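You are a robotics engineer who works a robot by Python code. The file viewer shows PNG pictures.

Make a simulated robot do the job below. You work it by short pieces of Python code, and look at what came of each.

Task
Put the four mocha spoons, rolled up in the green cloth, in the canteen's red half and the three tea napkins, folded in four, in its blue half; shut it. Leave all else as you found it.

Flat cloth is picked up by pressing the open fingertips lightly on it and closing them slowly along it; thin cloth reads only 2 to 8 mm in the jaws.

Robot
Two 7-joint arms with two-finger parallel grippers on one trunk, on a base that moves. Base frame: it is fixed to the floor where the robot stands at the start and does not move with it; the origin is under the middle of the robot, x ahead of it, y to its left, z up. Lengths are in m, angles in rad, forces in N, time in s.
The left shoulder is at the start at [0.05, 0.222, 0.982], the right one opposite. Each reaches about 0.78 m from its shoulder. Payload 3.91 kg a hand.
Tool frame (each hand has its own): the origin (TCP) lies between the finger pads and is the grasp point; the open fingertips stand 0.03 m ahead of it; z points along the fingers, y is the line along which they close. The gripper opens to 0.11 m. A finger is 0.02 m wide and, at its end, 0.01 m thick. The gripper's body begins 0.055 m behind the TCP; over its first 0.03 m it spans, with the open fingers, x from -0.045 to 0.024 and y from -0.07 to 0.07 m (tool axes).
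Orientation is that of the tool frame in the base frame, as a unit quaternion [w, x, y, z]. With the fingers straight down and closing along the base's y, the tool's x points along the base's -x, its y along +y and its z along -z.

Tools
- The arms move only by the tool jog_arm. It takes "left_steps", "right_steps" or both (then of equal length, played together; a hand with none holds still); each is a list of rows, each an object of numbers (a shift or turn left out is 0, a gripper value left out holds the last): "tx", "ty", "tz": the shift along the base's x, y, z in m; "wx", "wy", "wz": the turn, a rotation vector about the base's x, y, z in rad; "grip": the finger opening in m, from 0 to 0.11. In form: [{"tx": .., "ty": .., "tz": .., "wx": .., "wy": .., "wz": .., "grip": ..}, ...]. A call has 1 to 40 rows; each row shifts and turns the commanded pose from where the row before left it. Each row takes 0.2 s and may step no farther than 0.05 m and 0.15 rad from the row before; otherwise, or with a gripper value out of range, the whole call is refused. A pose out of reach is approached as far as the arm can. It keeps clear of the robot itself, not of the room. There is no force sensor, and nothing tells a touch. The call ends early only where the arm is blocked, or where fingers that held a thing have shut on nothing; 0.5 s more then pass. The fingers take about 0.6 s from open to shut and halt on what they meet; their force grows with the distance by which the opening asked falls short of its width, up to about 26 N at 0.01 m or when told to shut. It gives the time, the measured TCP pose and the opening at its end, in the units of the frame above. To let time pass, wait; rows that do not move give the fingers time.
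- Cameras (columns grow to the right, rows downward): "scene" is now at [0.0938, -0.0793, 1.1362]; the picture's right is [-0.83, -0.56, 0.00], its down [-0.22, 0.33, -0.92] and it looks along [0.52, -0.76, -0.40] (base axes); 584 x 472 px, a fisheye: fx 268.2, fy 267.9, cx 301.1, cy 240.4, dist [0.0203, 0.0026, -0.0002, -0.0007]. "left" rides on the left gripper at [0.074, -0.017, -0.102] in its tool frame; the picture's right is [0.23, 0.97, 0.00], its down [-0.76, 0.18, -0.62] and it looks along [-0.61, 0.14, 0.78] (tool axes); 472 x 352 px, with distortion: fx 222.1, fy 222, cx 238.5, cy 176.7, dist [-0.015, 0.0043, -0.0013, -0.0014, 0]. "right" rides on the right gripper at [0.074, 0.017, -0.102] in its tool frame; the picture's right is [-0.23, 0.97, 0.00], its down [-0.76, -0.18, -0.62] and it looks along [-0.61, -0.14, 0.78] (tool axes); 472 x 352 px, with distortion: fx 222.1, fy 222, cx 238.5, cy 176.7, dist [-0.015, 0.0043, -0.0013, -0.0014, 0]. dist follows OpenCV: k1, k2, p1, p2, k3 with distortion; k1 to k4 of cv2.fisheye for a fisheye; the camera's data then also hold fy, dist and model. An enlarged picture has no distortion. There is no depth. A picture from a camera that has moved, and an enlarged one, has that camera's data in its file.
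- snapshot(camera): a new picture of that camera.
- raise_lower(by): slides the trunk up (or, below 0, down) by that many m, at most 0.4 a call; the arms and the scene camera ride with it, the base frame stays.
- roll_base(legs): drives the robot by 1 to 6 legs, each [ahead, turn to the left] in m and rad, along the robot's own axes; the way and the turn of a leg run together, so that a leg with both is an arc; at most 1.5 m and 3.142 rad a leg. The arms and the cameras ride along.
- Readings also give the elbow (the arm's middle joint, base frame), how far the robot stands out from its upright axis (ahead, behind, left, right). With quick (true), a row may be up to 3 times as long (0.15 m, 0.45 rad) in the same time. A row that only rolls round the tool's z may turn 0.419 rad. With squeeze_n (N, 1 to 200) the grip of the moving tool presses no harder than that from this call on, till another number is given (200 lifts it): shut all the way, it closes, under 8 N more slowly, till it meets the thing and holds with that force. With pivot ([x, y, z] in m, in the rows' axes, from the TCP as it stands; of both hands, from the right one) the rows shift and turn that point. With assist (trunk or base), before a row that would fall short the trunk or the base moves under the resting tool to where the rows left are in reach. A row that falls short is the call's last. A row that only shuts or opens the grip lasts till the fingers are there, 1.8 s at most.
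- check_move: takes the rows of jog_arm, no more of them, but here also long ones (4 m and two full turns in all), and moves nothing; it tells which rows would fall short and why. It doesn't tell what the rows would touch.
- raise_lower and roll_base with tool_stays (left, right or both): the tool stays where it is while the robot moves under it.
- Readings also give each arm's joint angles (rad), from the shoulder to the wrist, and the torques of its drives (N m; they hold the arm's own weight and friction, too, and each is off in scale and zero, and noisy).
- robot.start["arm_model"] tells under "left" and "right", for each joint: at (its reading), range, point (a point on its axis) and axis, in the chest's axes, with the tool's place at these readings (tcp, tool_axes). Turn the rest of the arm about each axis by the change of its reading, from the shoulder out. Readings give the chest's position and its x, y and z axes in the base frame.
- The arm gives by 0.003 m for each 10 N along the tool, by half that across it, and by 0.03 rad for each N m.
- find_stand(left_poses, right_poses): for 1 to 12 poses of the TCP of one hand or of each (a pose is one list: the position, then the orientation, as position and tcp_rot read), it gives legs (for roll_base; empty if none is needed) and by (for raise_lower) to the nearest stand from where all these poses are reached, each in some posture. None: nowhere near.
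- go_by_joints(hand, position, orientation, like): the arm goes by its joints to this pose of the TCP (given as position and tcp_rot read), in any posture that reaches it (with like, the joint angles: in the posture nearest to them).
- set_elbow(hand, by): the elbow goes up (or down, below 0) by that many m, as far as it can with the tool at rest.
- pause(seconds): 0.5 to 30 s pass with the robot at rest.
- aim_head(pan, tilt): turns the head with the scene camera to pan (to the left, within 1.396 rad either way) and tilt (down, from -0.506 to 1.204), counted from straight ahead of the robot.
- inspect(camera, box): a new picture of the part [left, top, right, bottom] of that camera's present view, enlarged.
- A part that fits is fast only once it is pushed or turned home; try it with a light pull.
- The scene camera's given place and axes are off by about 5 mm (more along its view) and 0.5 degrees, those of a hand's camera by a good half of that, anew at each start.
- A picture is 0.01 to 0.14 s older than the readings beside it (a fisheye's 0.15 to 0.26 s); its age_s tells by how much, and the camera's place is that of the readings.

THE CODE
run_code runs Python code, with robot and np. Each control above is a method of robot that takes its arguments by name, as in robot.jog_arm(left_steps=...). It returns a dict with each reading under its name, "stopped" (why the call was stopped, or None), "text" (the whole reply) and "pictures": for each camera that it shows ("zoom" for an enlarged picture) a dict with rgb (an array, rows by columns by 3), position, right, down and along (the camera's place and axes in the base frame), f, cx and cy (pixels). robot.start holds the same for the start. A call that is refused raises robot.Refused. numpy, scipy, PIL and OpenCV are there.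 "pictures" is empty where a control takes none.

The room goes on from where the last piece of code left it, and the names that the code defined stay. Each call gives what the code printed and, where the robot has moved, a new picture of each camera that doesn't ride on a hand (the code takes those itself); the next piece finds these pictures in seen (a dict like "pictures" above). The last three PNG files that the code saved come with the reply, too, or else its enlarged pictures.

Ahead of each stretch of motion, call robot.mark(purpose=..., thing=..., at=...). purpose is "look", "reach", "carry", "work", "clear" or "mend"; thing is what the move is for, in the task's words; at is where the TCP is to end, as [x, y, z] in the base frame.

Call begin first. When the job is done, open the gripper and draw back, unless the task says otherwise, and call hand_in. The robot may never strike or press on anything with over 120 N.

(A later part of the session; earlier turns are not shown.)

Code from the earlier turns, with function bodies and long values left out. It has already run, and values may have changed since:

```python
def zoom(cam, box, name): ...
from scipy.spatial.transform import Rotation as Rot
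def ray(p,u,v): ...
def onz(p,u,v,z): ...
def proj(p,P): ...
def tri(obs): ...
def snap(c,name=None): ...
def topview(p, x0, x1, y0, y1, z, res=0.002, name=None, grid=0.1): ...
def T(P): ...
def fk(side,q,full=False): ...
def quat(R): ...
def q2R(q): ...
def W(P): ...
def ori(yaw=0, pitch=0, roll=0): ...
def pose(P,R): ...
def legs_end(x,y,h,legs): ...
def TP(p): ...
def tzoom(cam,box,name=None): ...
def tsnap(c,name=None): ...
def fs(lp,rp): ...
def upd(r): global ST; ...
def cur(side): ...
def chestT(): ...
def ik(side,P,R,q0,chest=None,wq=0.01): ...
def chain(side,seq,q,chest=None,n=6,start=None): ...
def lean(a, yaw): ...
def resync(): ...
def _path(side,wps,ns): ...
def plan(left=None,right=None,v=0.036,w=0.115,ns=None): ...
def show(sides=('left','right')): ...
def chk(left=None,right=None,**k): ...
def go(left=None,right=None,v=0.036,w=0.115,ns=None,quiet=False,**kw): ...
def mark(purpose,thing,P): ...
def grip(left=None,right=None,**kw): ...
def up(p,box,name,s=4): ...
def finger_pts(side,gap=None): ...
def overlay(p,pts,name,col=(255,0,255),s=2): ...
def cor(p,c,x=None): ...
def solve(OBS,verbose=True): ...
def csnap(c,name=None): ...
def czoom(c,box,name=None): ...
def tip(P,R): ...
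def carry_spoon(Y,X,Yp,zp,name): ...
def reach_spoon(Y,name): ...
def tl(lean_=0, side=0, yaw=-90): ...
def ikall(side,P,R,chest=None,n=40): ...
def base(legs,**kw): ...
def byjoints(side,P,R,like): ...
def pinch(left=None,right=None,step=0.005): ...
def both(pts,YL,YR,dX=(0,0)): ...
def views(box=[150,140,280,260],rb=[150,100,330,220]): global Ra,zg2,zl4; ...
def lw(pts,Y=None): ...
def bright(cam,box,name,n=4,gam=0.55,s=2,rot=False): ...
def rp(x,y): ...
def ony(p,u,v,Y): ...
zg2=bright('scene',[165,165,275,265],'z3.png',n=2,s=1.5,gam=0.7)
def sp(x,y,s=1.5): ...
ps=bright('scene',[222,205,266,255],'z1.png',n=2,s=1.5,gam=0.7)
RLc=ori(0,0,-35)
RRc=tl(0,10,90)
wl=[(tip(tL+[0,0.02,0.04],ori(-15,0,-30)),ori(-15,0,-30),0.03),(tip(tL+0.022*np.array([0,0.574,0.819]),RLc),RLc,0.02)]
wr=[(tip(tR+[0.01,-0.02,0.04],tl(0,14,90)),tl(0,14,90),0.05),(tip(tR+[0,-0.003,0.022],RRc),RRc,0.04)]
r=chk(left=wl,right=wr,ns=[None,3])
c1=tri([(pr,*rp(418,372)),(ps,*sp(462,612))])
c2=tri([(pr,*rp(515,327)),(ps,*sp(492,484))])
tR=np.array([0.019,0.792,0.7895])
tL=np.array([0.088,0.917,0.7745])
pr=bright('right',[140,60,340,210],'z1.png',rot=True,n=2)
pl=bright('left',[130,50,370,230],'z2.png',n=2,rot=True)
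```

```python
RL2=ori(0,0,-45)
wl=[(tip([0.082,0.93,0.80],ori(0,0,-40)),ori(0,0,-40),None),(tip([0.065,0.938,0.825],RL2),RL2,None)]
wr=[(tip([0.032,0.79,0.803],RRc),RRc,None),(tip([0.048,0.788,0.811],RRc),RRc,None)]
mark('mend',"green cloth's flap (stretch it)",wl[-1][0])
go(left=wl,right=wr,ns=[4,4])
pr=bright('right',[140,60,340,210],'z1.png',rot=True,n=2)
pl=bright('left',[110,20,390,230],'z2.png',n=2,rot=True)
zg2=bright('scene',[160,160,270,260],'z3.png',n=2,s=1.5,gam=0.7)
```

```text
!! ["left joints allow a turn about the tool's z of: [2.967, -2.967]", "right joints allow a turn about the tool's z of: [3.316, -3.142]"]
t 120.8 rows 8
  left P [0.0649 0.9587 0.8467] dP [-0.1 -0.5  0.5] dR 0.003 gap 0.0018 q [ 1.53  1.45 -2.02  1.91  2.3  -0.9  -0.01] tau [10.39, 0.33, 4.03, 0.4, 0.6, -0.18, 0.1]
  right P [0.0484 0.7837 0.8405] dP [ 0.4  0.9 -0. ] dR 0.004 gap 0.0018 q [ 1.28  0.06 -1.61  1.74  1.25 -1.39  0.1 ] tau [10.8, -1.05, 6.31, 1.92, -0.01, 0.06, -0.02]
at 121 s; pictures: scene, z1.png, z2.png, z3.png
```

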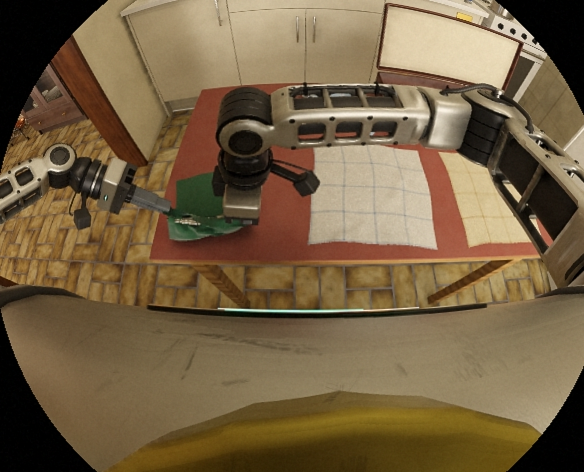

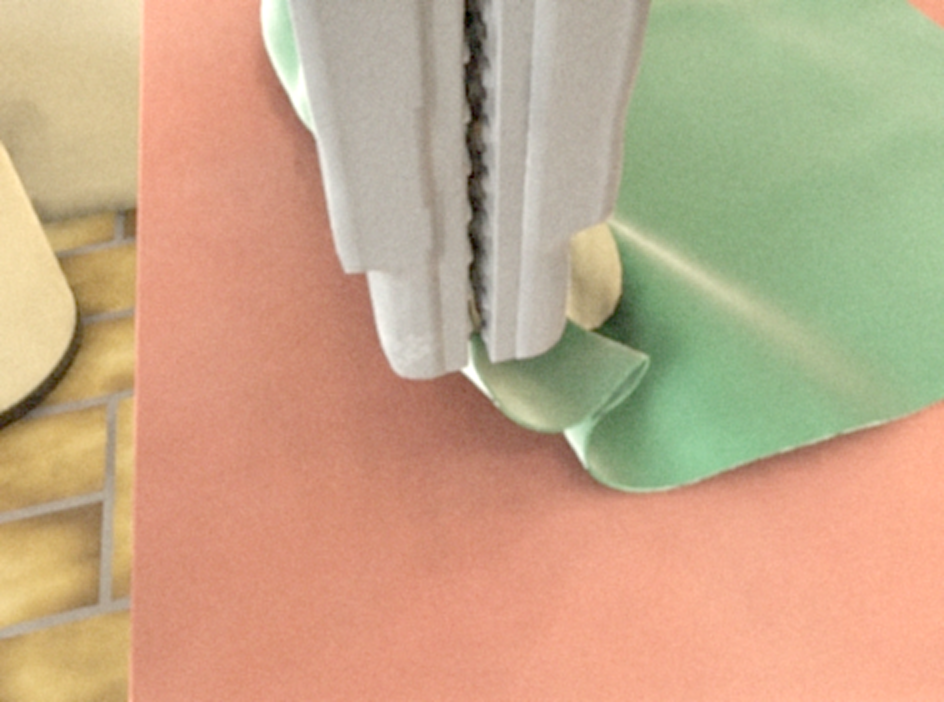

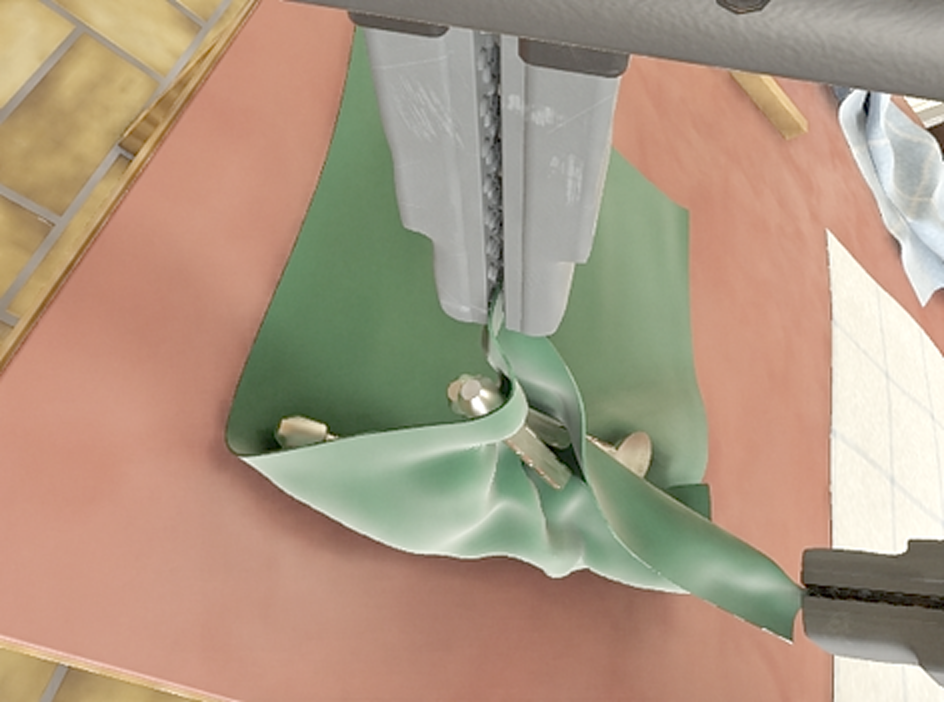

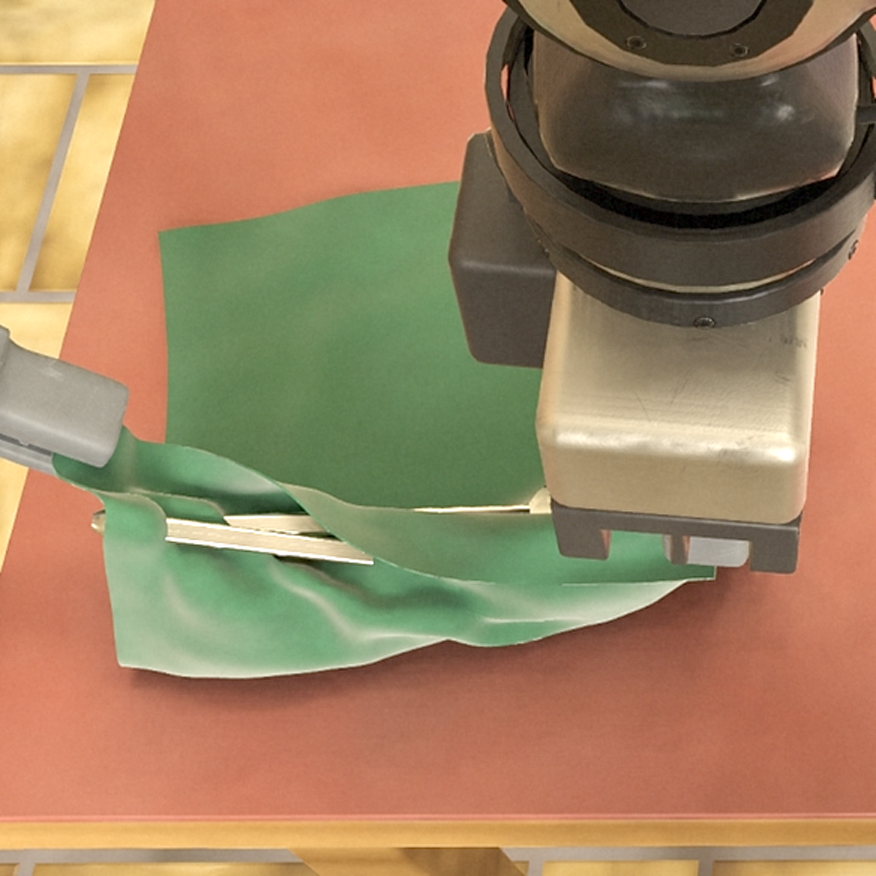

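```python
def v3(sb=[160,160,270,260]):
    global pr,pl,zg2
    pr=bright('right',[140,60,340,210],'z1.png',rot=True,n=2)
    pl=bright('left',[110,20,390,230],'z2.png',n=2,rot=True)
    zg2=bright('scene',sb,'z3.png',n=2,s=1.5,gam=0.7)
RRd=tl(0,25,90)
go(left=[(tip([0.072,0.942,0.825],RL2),RL2,None)],right=[(tip([0.066,0.776,0.815],RRd),RRd,None)],ns=[5])
v3()
```

```text
!! ["left joints allow a turn about the tool's z of: [2.967, -3.142]", "right joints allow a turn about the tool's z of: [3.491, -3.142]"]
t 122.2 rows 5
  left P [0.0717 0.962  0.8464] dP [-0.3 -1.2  0.2] dR 0.002 gap 0.0018 q [ 1.53  1.43 -2.01  1.87  2.32 -0.91 -0.02] tau [9.17, 0.73, 3.4, -0.12, 0.41, -0.1, 0.01]
  right P [0.066  0.7645 0.8426] dP [0.  1.2 0.4] dR 0.006 gap 0.0018 q [ 1.19  0.29 -1.55  1.86  1.2  -1.16 -0.01] tau [10.28, -0.33, 6.26, 2.47, -0.14, 0.05, -0.05]
at 123 s; pictures: scene, z1.png, z2.png, z3.png
```

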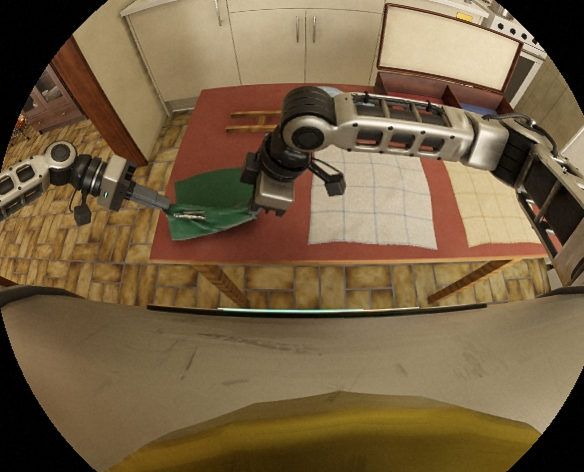

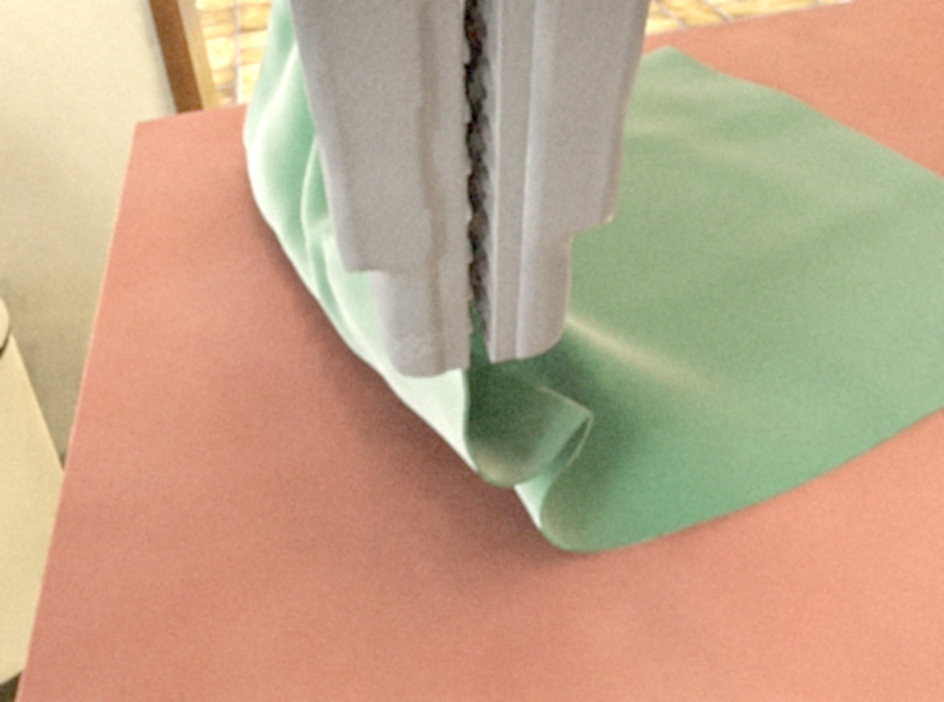

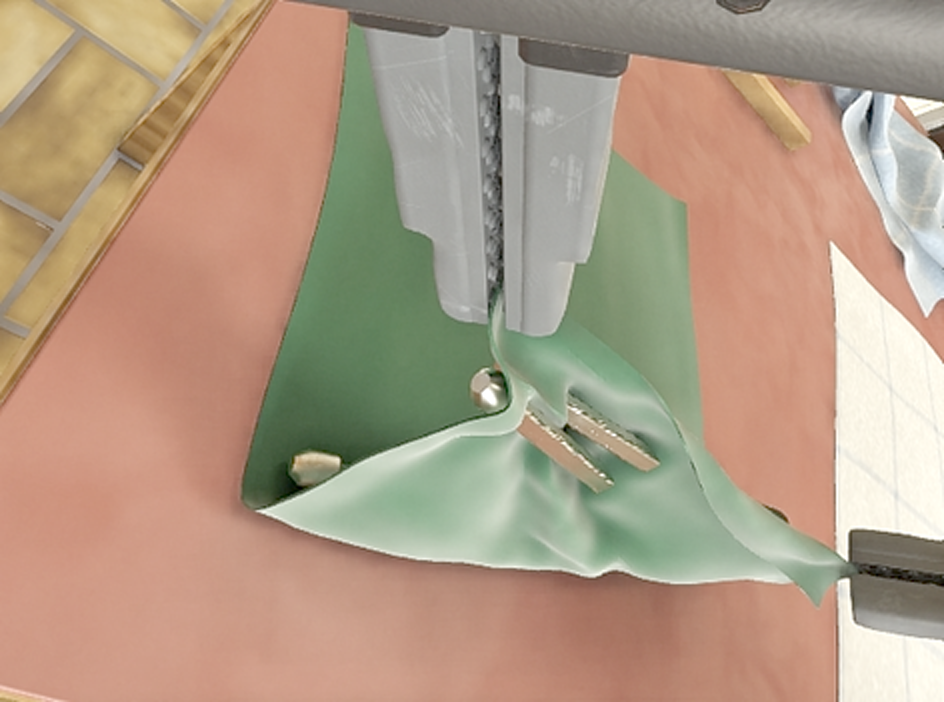

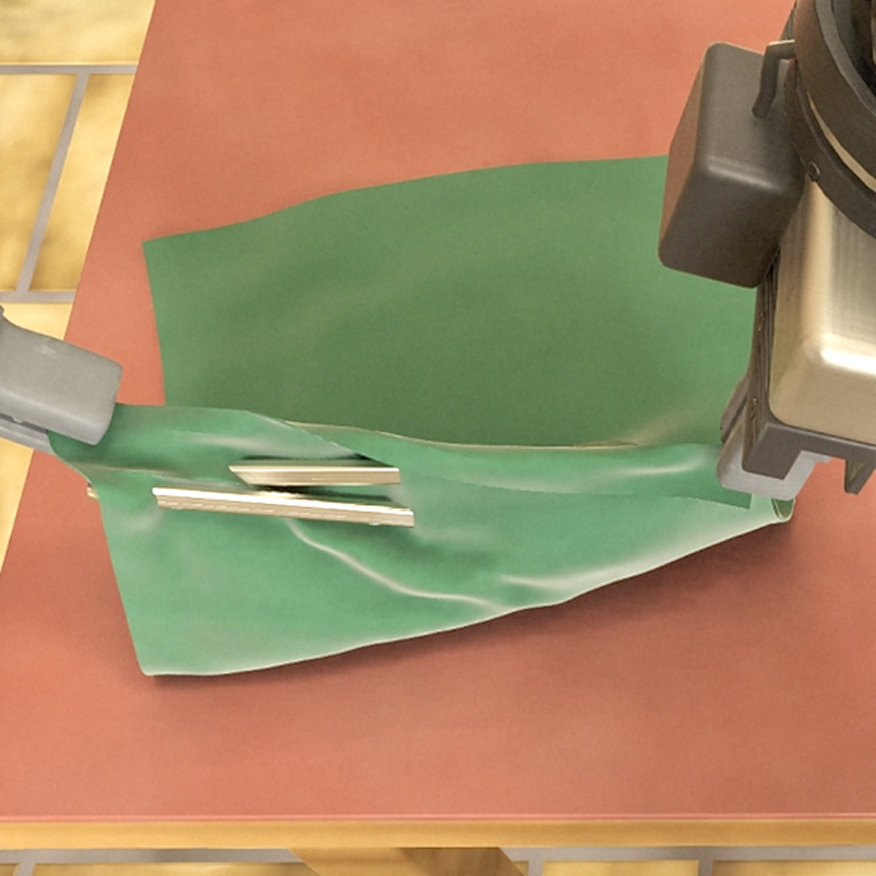

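```python
go(left=[(tip([0.094,0.9455,0.822],RL2),RL2,None)],right=[(tip([0.088,0.7715,0.817],RRd),RRd,None)],ns=[5])
v3()
```

```text
!! ["left joints allow a turn about the tool's z of: [2.967, -3.142]", "right joints allow a turn about the tool's z of: [3.665, -2.967]"]
t 124.0 rows 5
  left P [0.0939 0.9643 0.8434] dP [-0.1 -2.4  0.2] dR 0.005 gap 0.0018 q [ 1.51  1.36 -2.    1.78  2.37 -0.93 -0.06] tau [10.38, 1.96, 3.26, -2.02, -0.26, -0.19, -0.04]
  right P [0.0877 0.7619 0.8449] dP [-0.3  3.1  0.7] dR 0.011 gap 0.0018 q [ 1.2   0.3  -1.52  1.79  1.26 -1.15 -0.1 ] tau [10.48, 1.99, 5.49, 1.45, -0.05, -0.76, -0.05]
at 124 s; pictures: scene, z1.png, z2.png, z3.png
```

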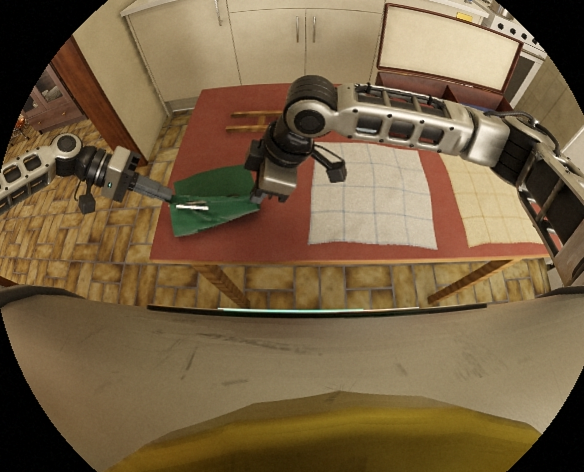

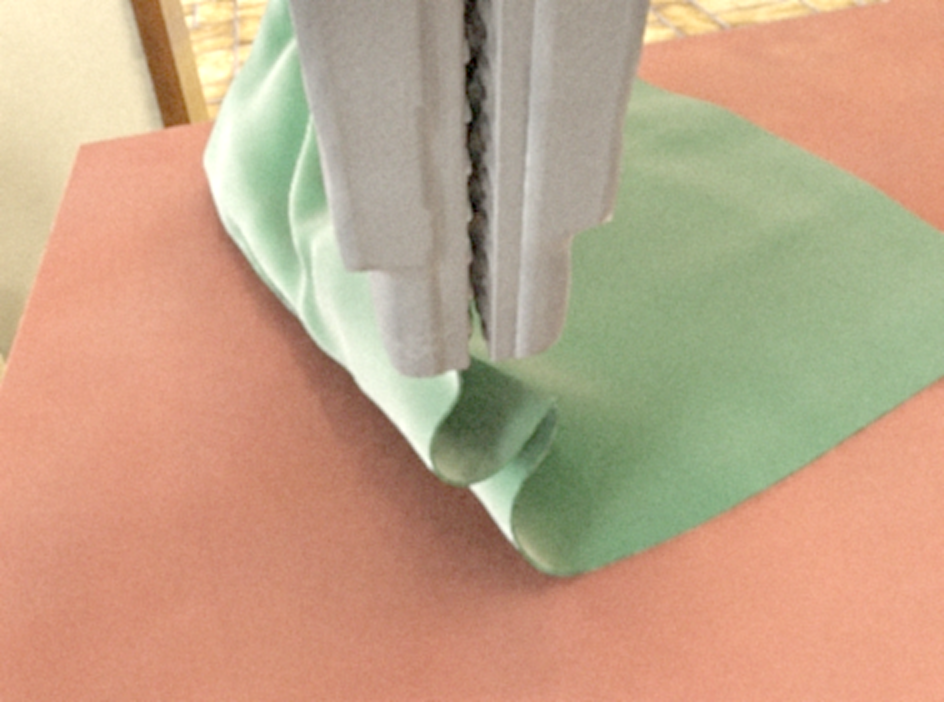

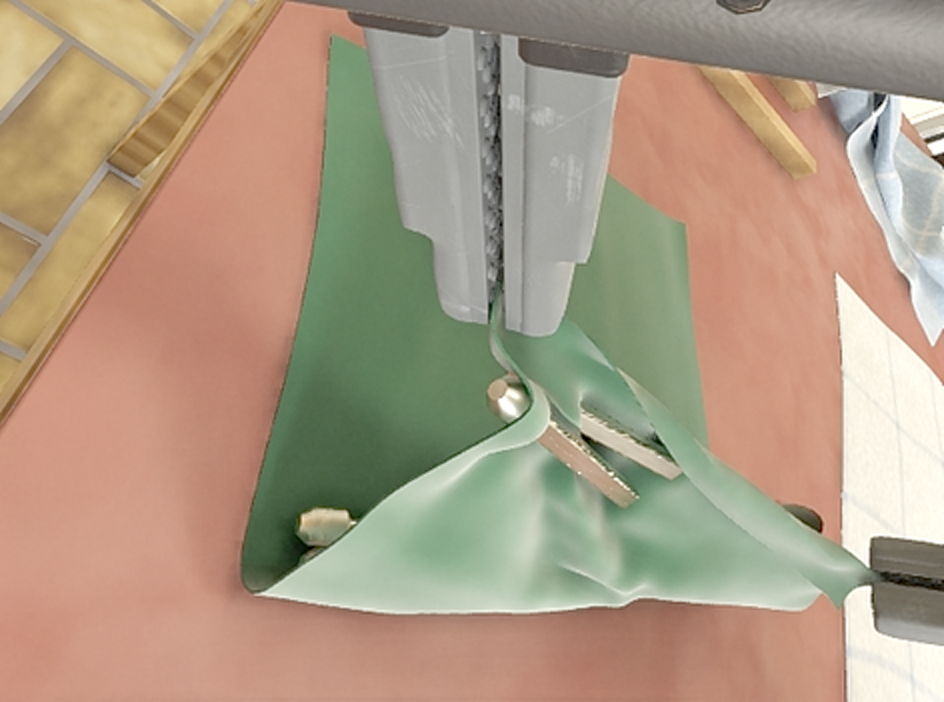

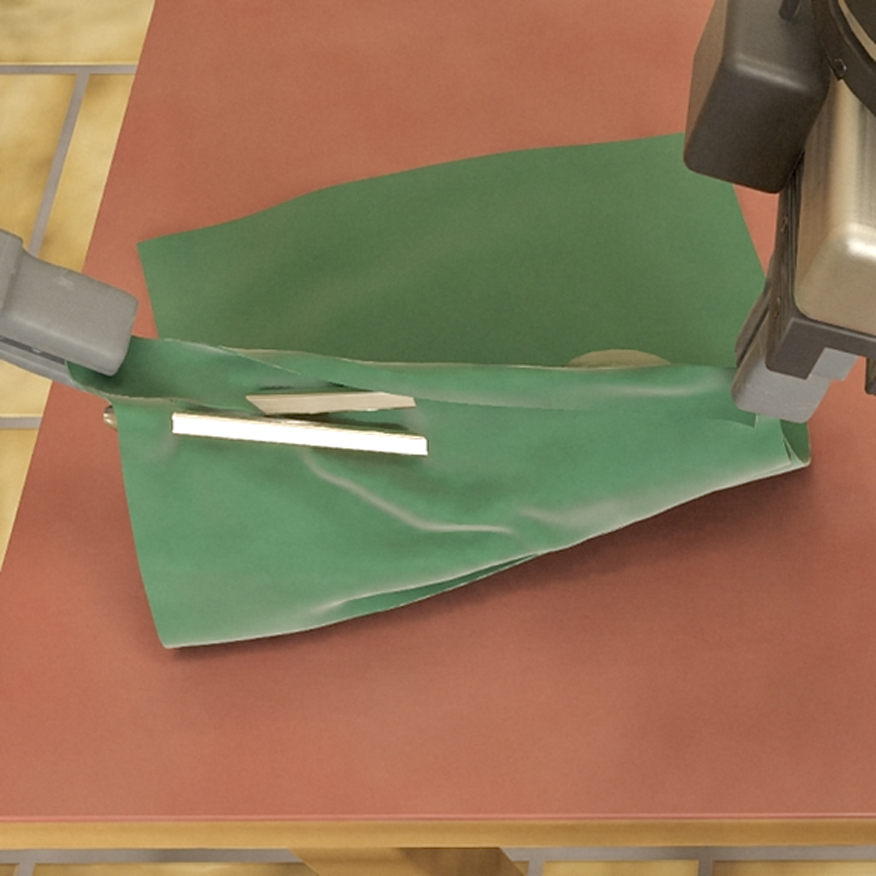

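```python
wl=[(tip([0.075,0.941,0.83],RL2),RL2,None),(tip([0.03,0.941,0.832],RL2),RL2,None)]
wr=[(tip([0.06,0.779,0.82],RRd),RRd,None),(tip([0.008,0.792,0.782],tl(20,25,90)),tl(20,25,90),None)]
r=chk(left=wl,right=wr,ns=[3,6])
mark('mend',"green cloth's flap (open it)",wr[-1][0])
if 'every row' in r['text']:
    go(left=wl,right=wr,ns=[3,6]); v3()
```

```text
9 rows: every row is in reach
  !! ["left joints allow a turn about the tool's z of: [2.967, -2.967]", "right joints allow a turn about the tool's z of: [2.793, -2.967]"]
t 126.5 rows 9
  left P [0.0305 0.9621 0.8538] dP [ 0.5 -0.1  0.6] dR 0.002 gap 0.0018 q [ 1.5   1.57 -1.99  2.02  2.23 -0.92  0.02] tau [8.2, 1.01, 3.68, 0.94, 0.67, -0.2, 0.13]
  right P [-0.0014  0.7801  0.8085] dP [-0.1  0.7  1. ] dR 0.003 gap 0.0018 q [ 1.09  0.18 -1.78  2.1   0.53 -1.29  0.38] tau [8.81, -1.65, 5.69, 3.14, -0.37, 0.33, -0.06]
at 128 s; pictures: scene, z1.png, z2.png, z3.png
```

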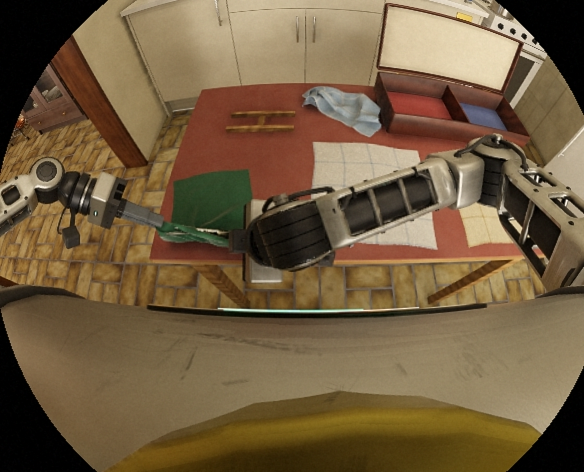

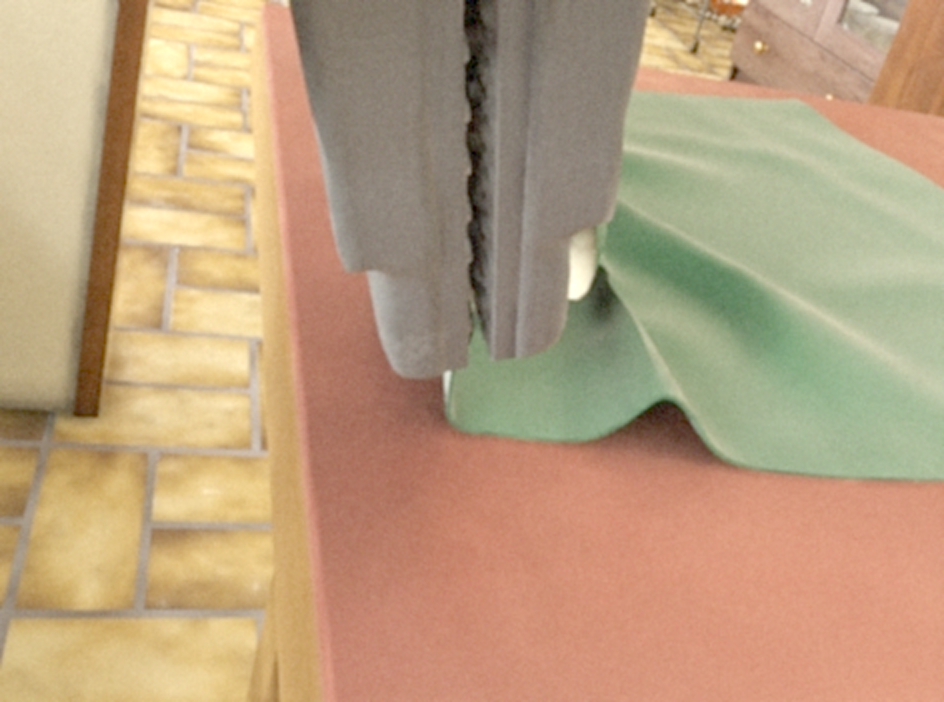

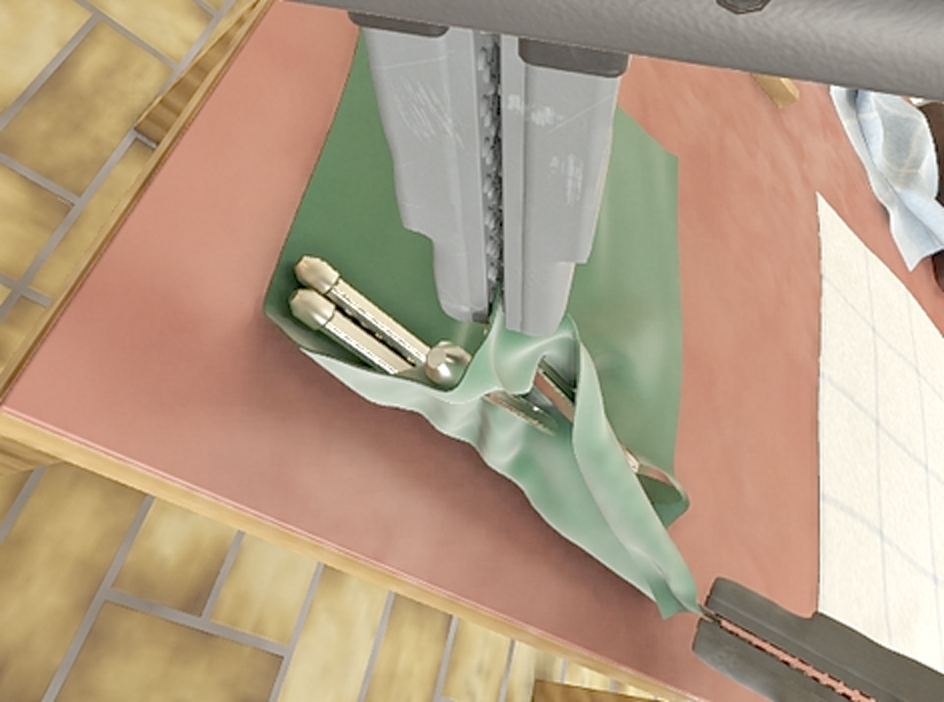

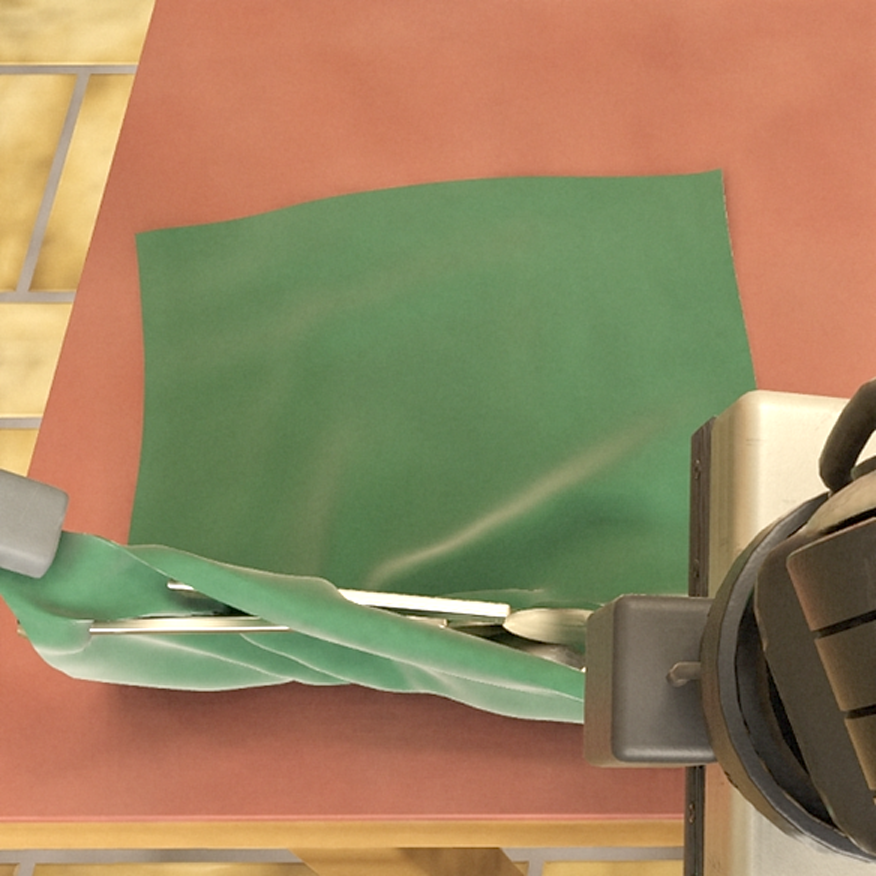

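```python
for uv in [(136,234),(721,170),(130,540),(757,390)]: print(onz(zg2,*sp(*uv),0.762))
Rq=tl(0,20,97)
wr=[(tip([0.006,0.79,0.783],tl(20,25,90)),tl(20,25,90),0.018),(tip([0.0,0.772,0.822],tl(12,25,90)),tl(12,25,90),0.03),(tip([0.085,0.81,0.83],tl(3,22,94)),tl(3,22,94),0.045),(tip([0.125,0.855,0.785],Rq),Rq,0.045)]
r=chk(right=wr,ns=[3,3,3,3])
mark('mend',"green cloth (draw it from the table's edge)",wr[-1][0])
if 'every row' in r['text']:
    go(right=wr,ns=[3,3,3,3]); v3()
```

```text
[0.177  0.9856 0.762 ]
[0.2016 0.8081 0.762 ]
[0.0707 0.9642 0.762 ]
[0.1208 0.7906 0.762 ]
12 rows: every row is in reach
  !! ["right joints allow a turn about the tool's z of: [3.665, -2.618]"]
t 130.9 rows 12
  right P [0.1258 0.845  0.813 ] dP [ 0.8  0.2 -0.2] dR 0.005 gap 0.0455 q [ 1.21 -0.07 -1.57  1.29  1.3  -1.16 -0.34] tau [11.5, -3.13, 6.33, 2.31, 0.11, 0.29, 0.0]
at 131 s; pictures: scene, z1.png, z2.png, z3.png
```

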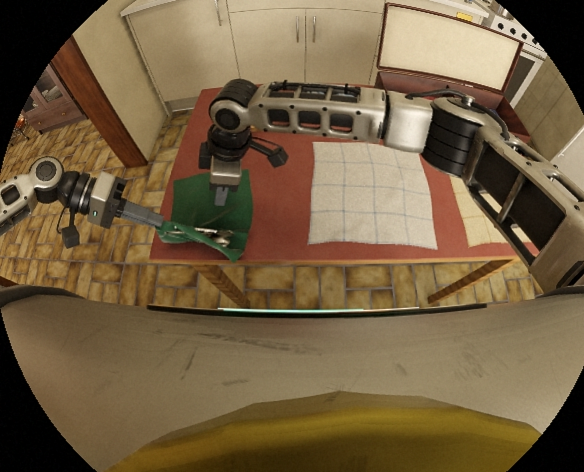

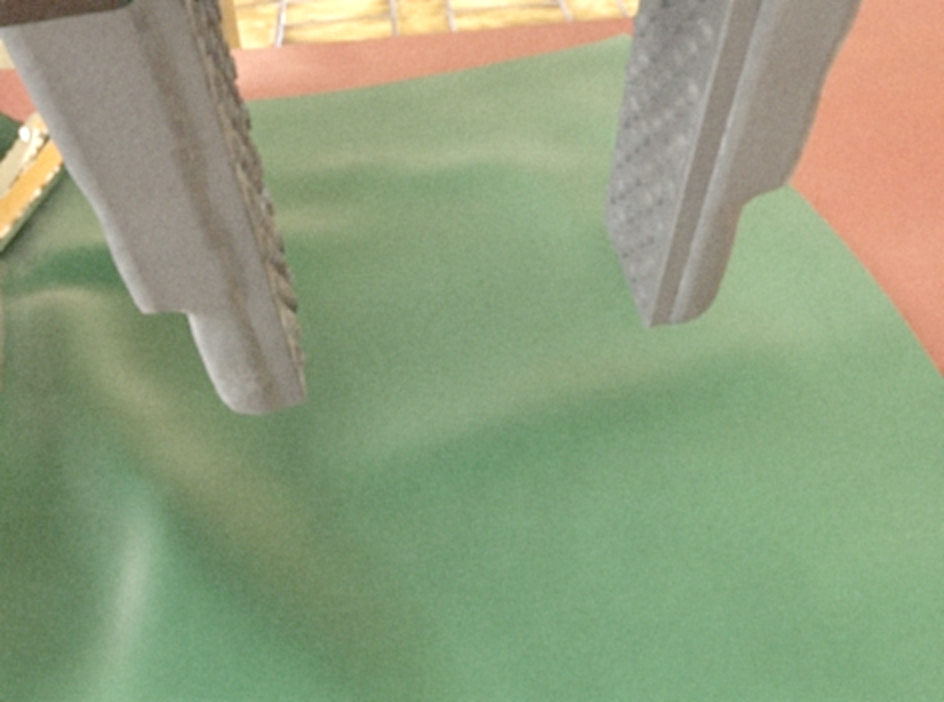

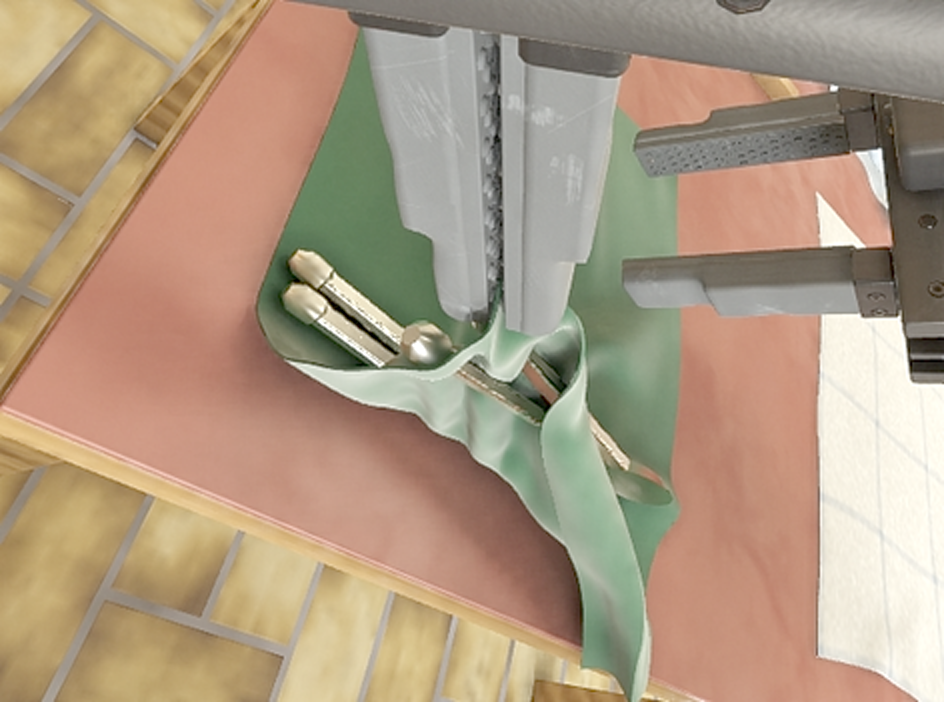

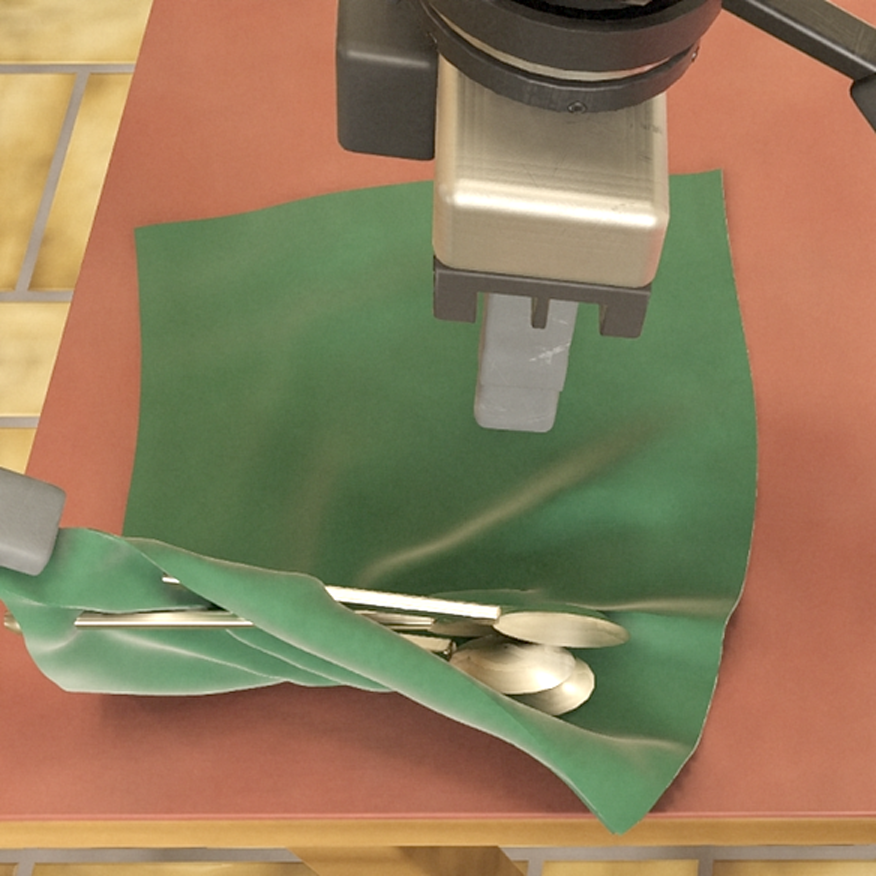

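```python
Rq1=Rot.from_euler('z',8,degrees=True).as_matrix()@tl(0,25,90); Rq2=tl(0,25,90)
go(right=[(tip([0.135,0.875,0.7632],Rq1),Rq1,0.045)],ns=[4])
wr=[(tip([0.228,0.858,0.7632],Rq2),Rq2,None)]
wl=[(tip([0.068,0.935,0.812],RL2),RL2,None)]
r=chk(left=wl,right=wr,ns=[9])
if 'every row' in r['text']:
    go(left=wl,right=wr,ns=[9]); v3([160,135,280,255])
```

```text
!! ["right joints allow a turn about the tool's z of: [3.665, -2.443]"]
t 132.1 rows 4
  right P [0.1367 0.8631 0.7925] dP [-0.   0.6  2.1] dR 0.003 gap 0.0455 q [ 1.14 -0.12 -1.53  1.12  1.36 -1.08 -0.52] tau [9.91, -3.37, 4.59, 1.72, -0.09, 0.39, -0.05]
9 rows: every row is in reach
  !! ["left joints allow a turn about the tool's z of: [2.967, -3.142]", "right joints allow a turn about the tool's z of: [3.84, -2.094]"]
t 134.2 rows 9
  left P [0.0681 0.9561 0.8343] dP [ 0.1 -0.1  1.1] dR 0.004 gap 0.0018 q [ 1.54  1.41 -2.08  1.88  2.33 -0.86 -0.04] tau [9.11, -0.26, 3.68, 0.05, 0.66, -0.41, 0.06]
  right P [0.2279 0.847  0.7926] dP [-0.1  1.7  2.2] dR 0.006 gap 0.0451 q [ 1.18 -0.26 -1.4   0.63  1.44 -1.09 -0.78] tau [11.9, -2.12, 3.09, 1.56, -0.21, 0.2, 0.01]
at 136 s; pictures: scene, z1.png, z2.png, z3.png
```

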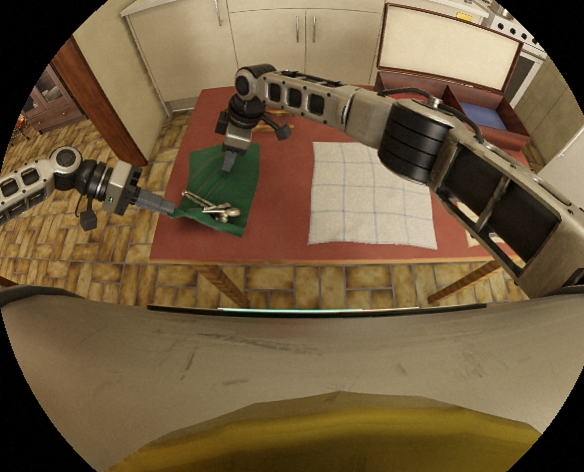

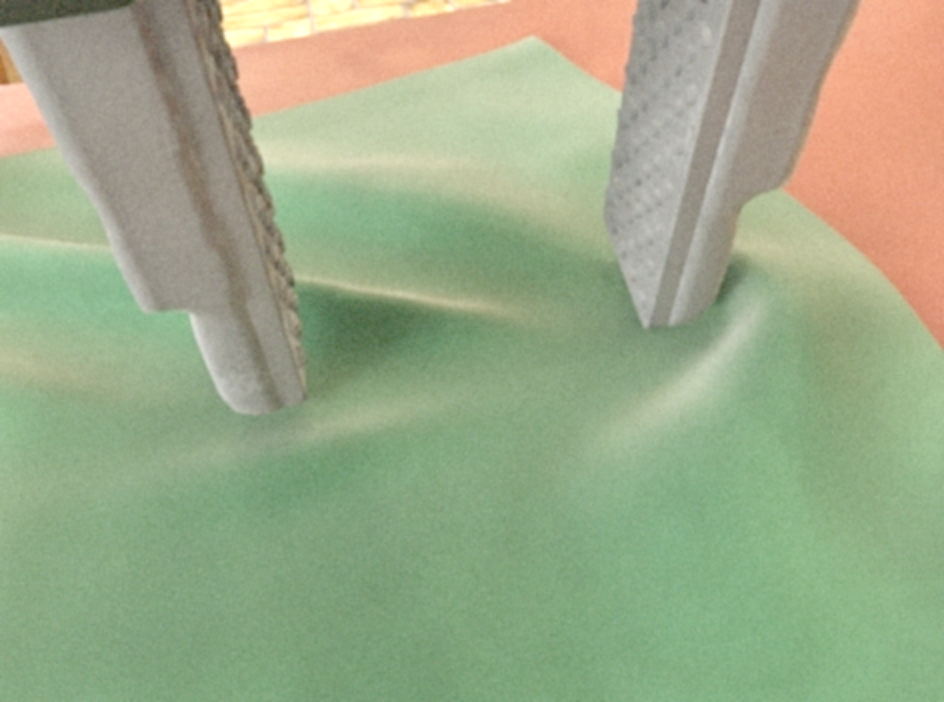

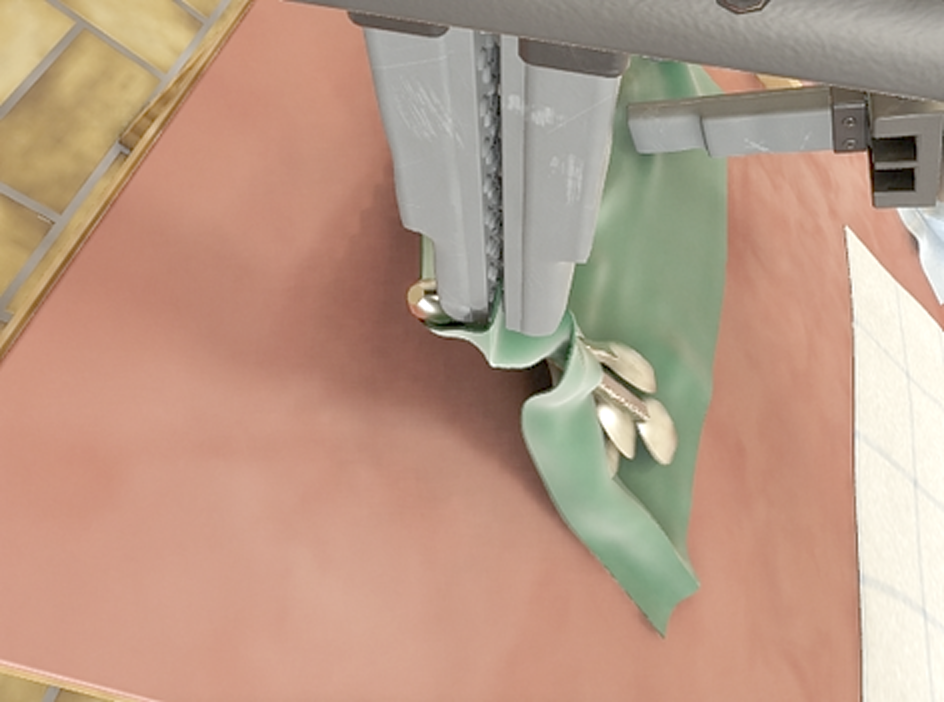

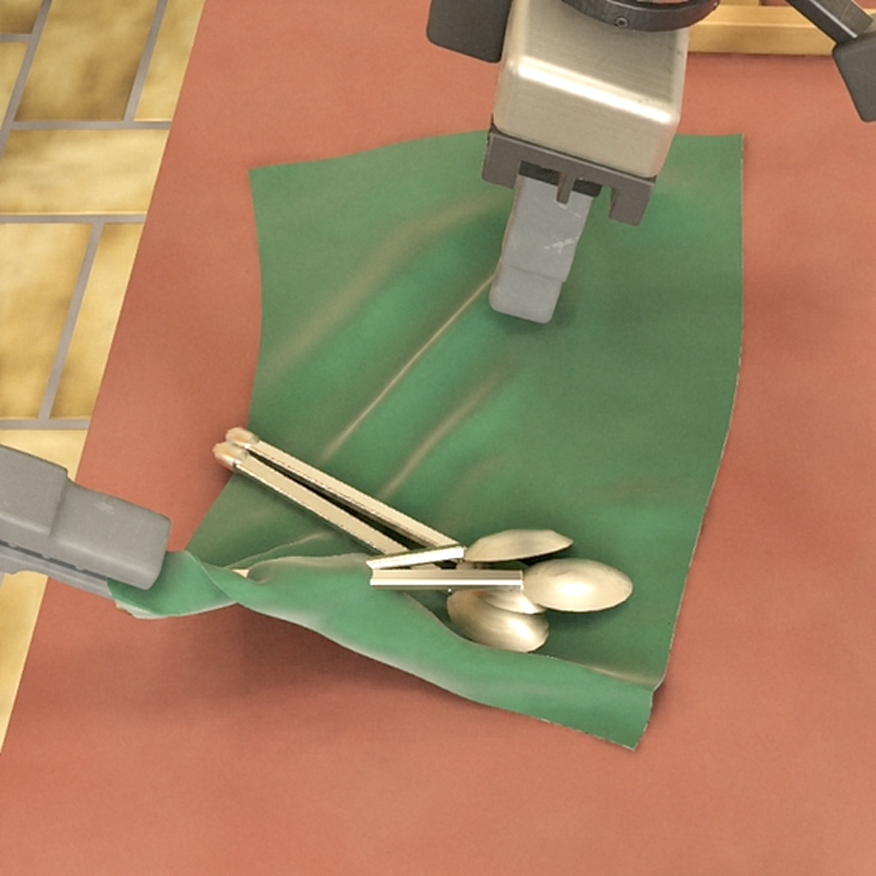

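```python
print('B bowl',tri([(zg2,*sp(578,585)),(pl,*rp(658,432))]),'B neck',tri([(zg2,*sp(523,580)),(pl,*rp(644,411))]),'A bowl',tri([(zg2,*sp(520,545)),(pl,*rp(632,367))]))
print('loose',tri([(zg2,*sp(500,625)),(pl,*rp(610,458))]),tri([(zg2,*sp(512,597)),(pl,*rp(617,430))]))
Rh=tl(0,12,90)
wr=[(tip([0.222,0.852,0.80],Rq2),Rq2,0.04),(tip([0.105,0.815,0.812],Rh),Rh,0.03)]
mark('mend',"mocha spoon threaded through the flap",tip([0.098,0.84,0.772],Rh))
go(right=wr,ns=[2,5]); 
zg2o=zg2; plo=pl
v3([160,150,270,260])
```

```text
B bowl (array([0.0869, 0.8268, 0.7688]), [0.0002, 0.0002]) B neck (array([0.0859, 0.8423, 0.7747]), [0.0004, 0.0004]) A bowl (array([0.1001, 0.846 , 0.771 ]), [0.0002, 0.0002])
loose (array([0.0706, 0.8487, 0.7703]), [0.0012, 0.0012]) (array([0.0805, 0.8464, 0.7696]), [0.0016, 0.0016])
  !! ["right joints allow a turn about the tool's z of: [3.665, -2.793]"]
t 137.9 rows 7
  right P [0.1055 0.8092 0.8414] dP [0.5 0.5 0.1] dR 0.002 gap 0.029 q [ 1.3  -0.01 -1.58  1.47  1.32 -1.33 -0.09] tau [11.48, -2.3, 6.48, 1.56, 0.09, 0.18, -0.04]
at 139 s; pictures: scene, z1.png, z2.png, z3.png
```

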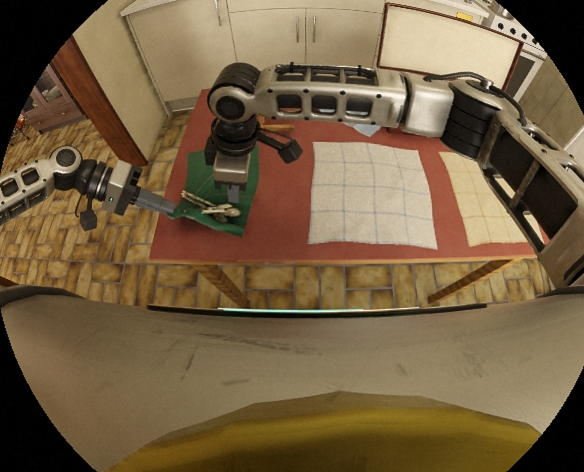

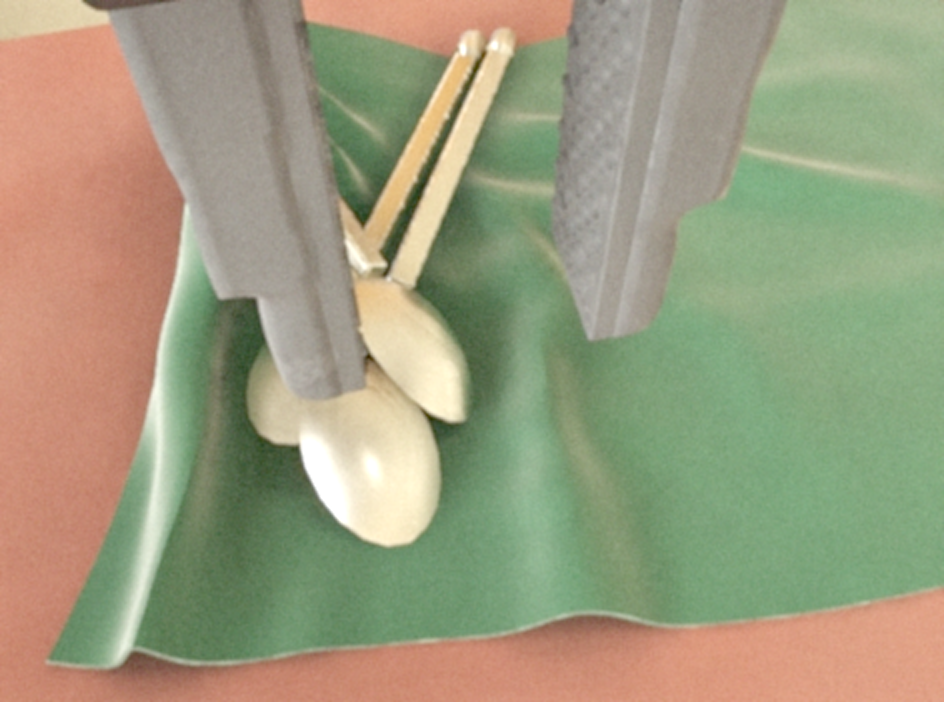

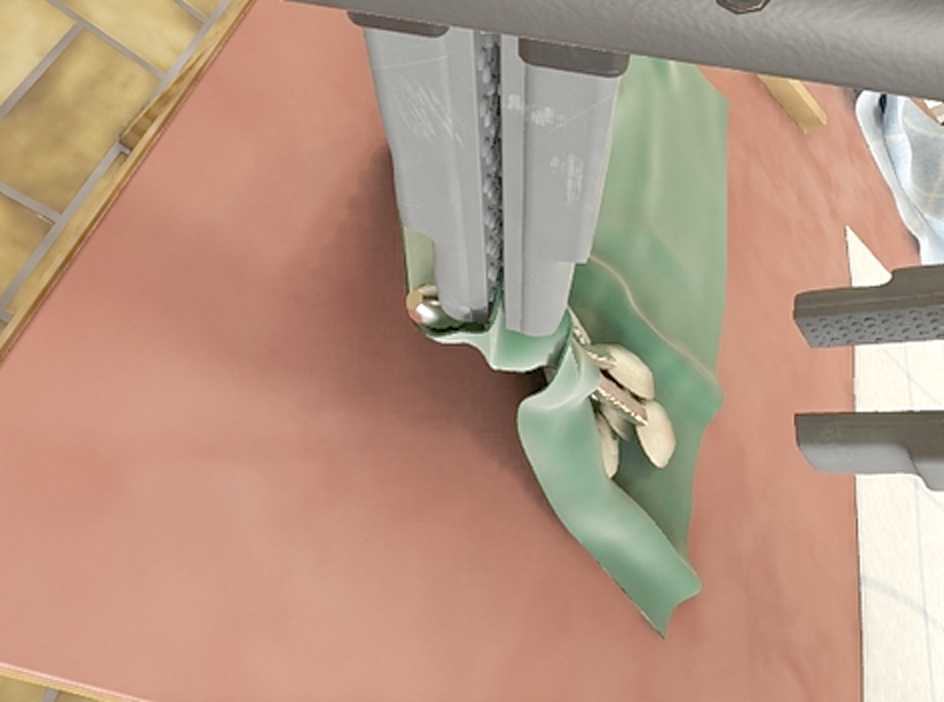

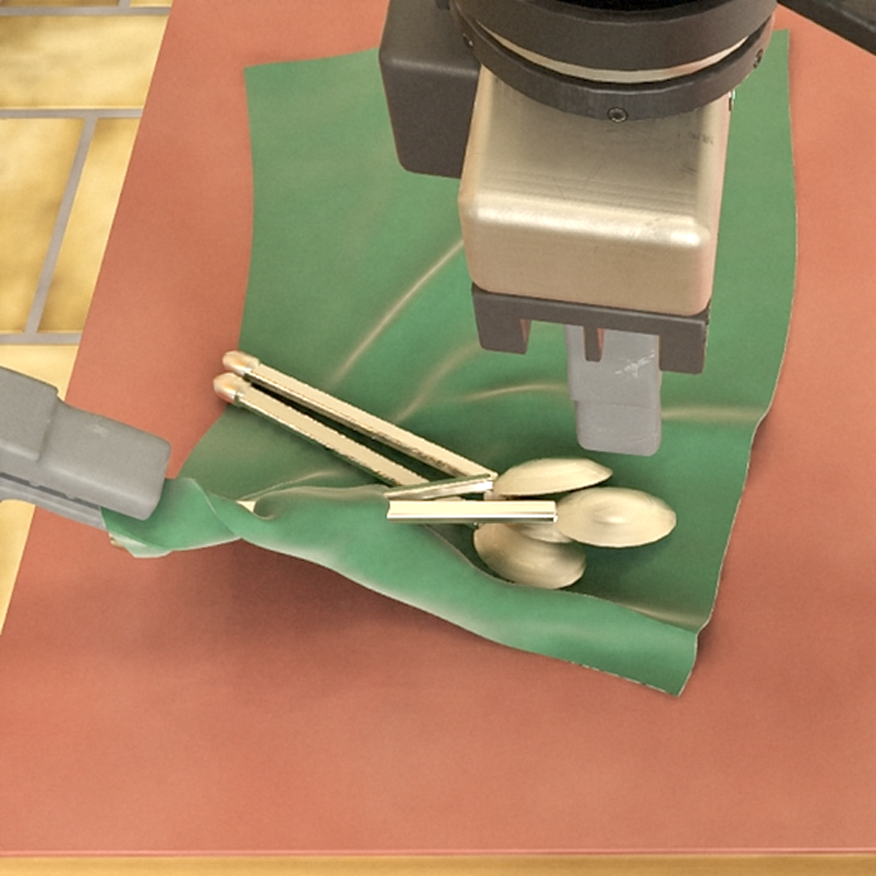

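```python
for n,a,b in [('B tip',(393,546),(675,520)),('B centre',(370,455),(616,517)),('A tip',(460,421),(612,472)),('loose tip',(283,444),(584,568)),('fin1',(501,40),(235,362)),('fin2',(470,43),(226,387)),('A neck',(374,268),(493,484)),('corner',(49,662),(680,696))]:
    print(n,tri([(pr,*rp(*a)),(zg2,*sp(*b))]))
print(onz(pr,*rp(300,450),0.769),onz(pr,*rp(440,470),0.769))
```

```text
B tip (array([0.0886, 0.8113, 0.7636]), [0.0003, 0.0003])
B centre (array([0.0875, 0.8273, 0.7671]), [0.0003, 0.0003])
A tip (array([0.1043, 0.8313, 0.7649]), [0.0002, 0.0002])
loose tip (array([0.0723, 0.8354, 0.7646]), [0.0003, 0.0003])
fin1 (array([0.1404, 0.9469, 0.7681]), [0.0002, 0.0002])
fin2 (array([0.132 , 0.9481, 0.7678]), [0.0004, 0.0004])
A neck (array([0.0937, 0.8614, 0.7768]), [0.001, 0.001])
corner (array([0.0333, 0.8051, 0.7632]), [0.0002, 0.0002])
[0.0755 0.8298 0.769 ] [0.0986 0.8197 0.769 ]
at 139 s; pictures: none, as the robot has not moved
```

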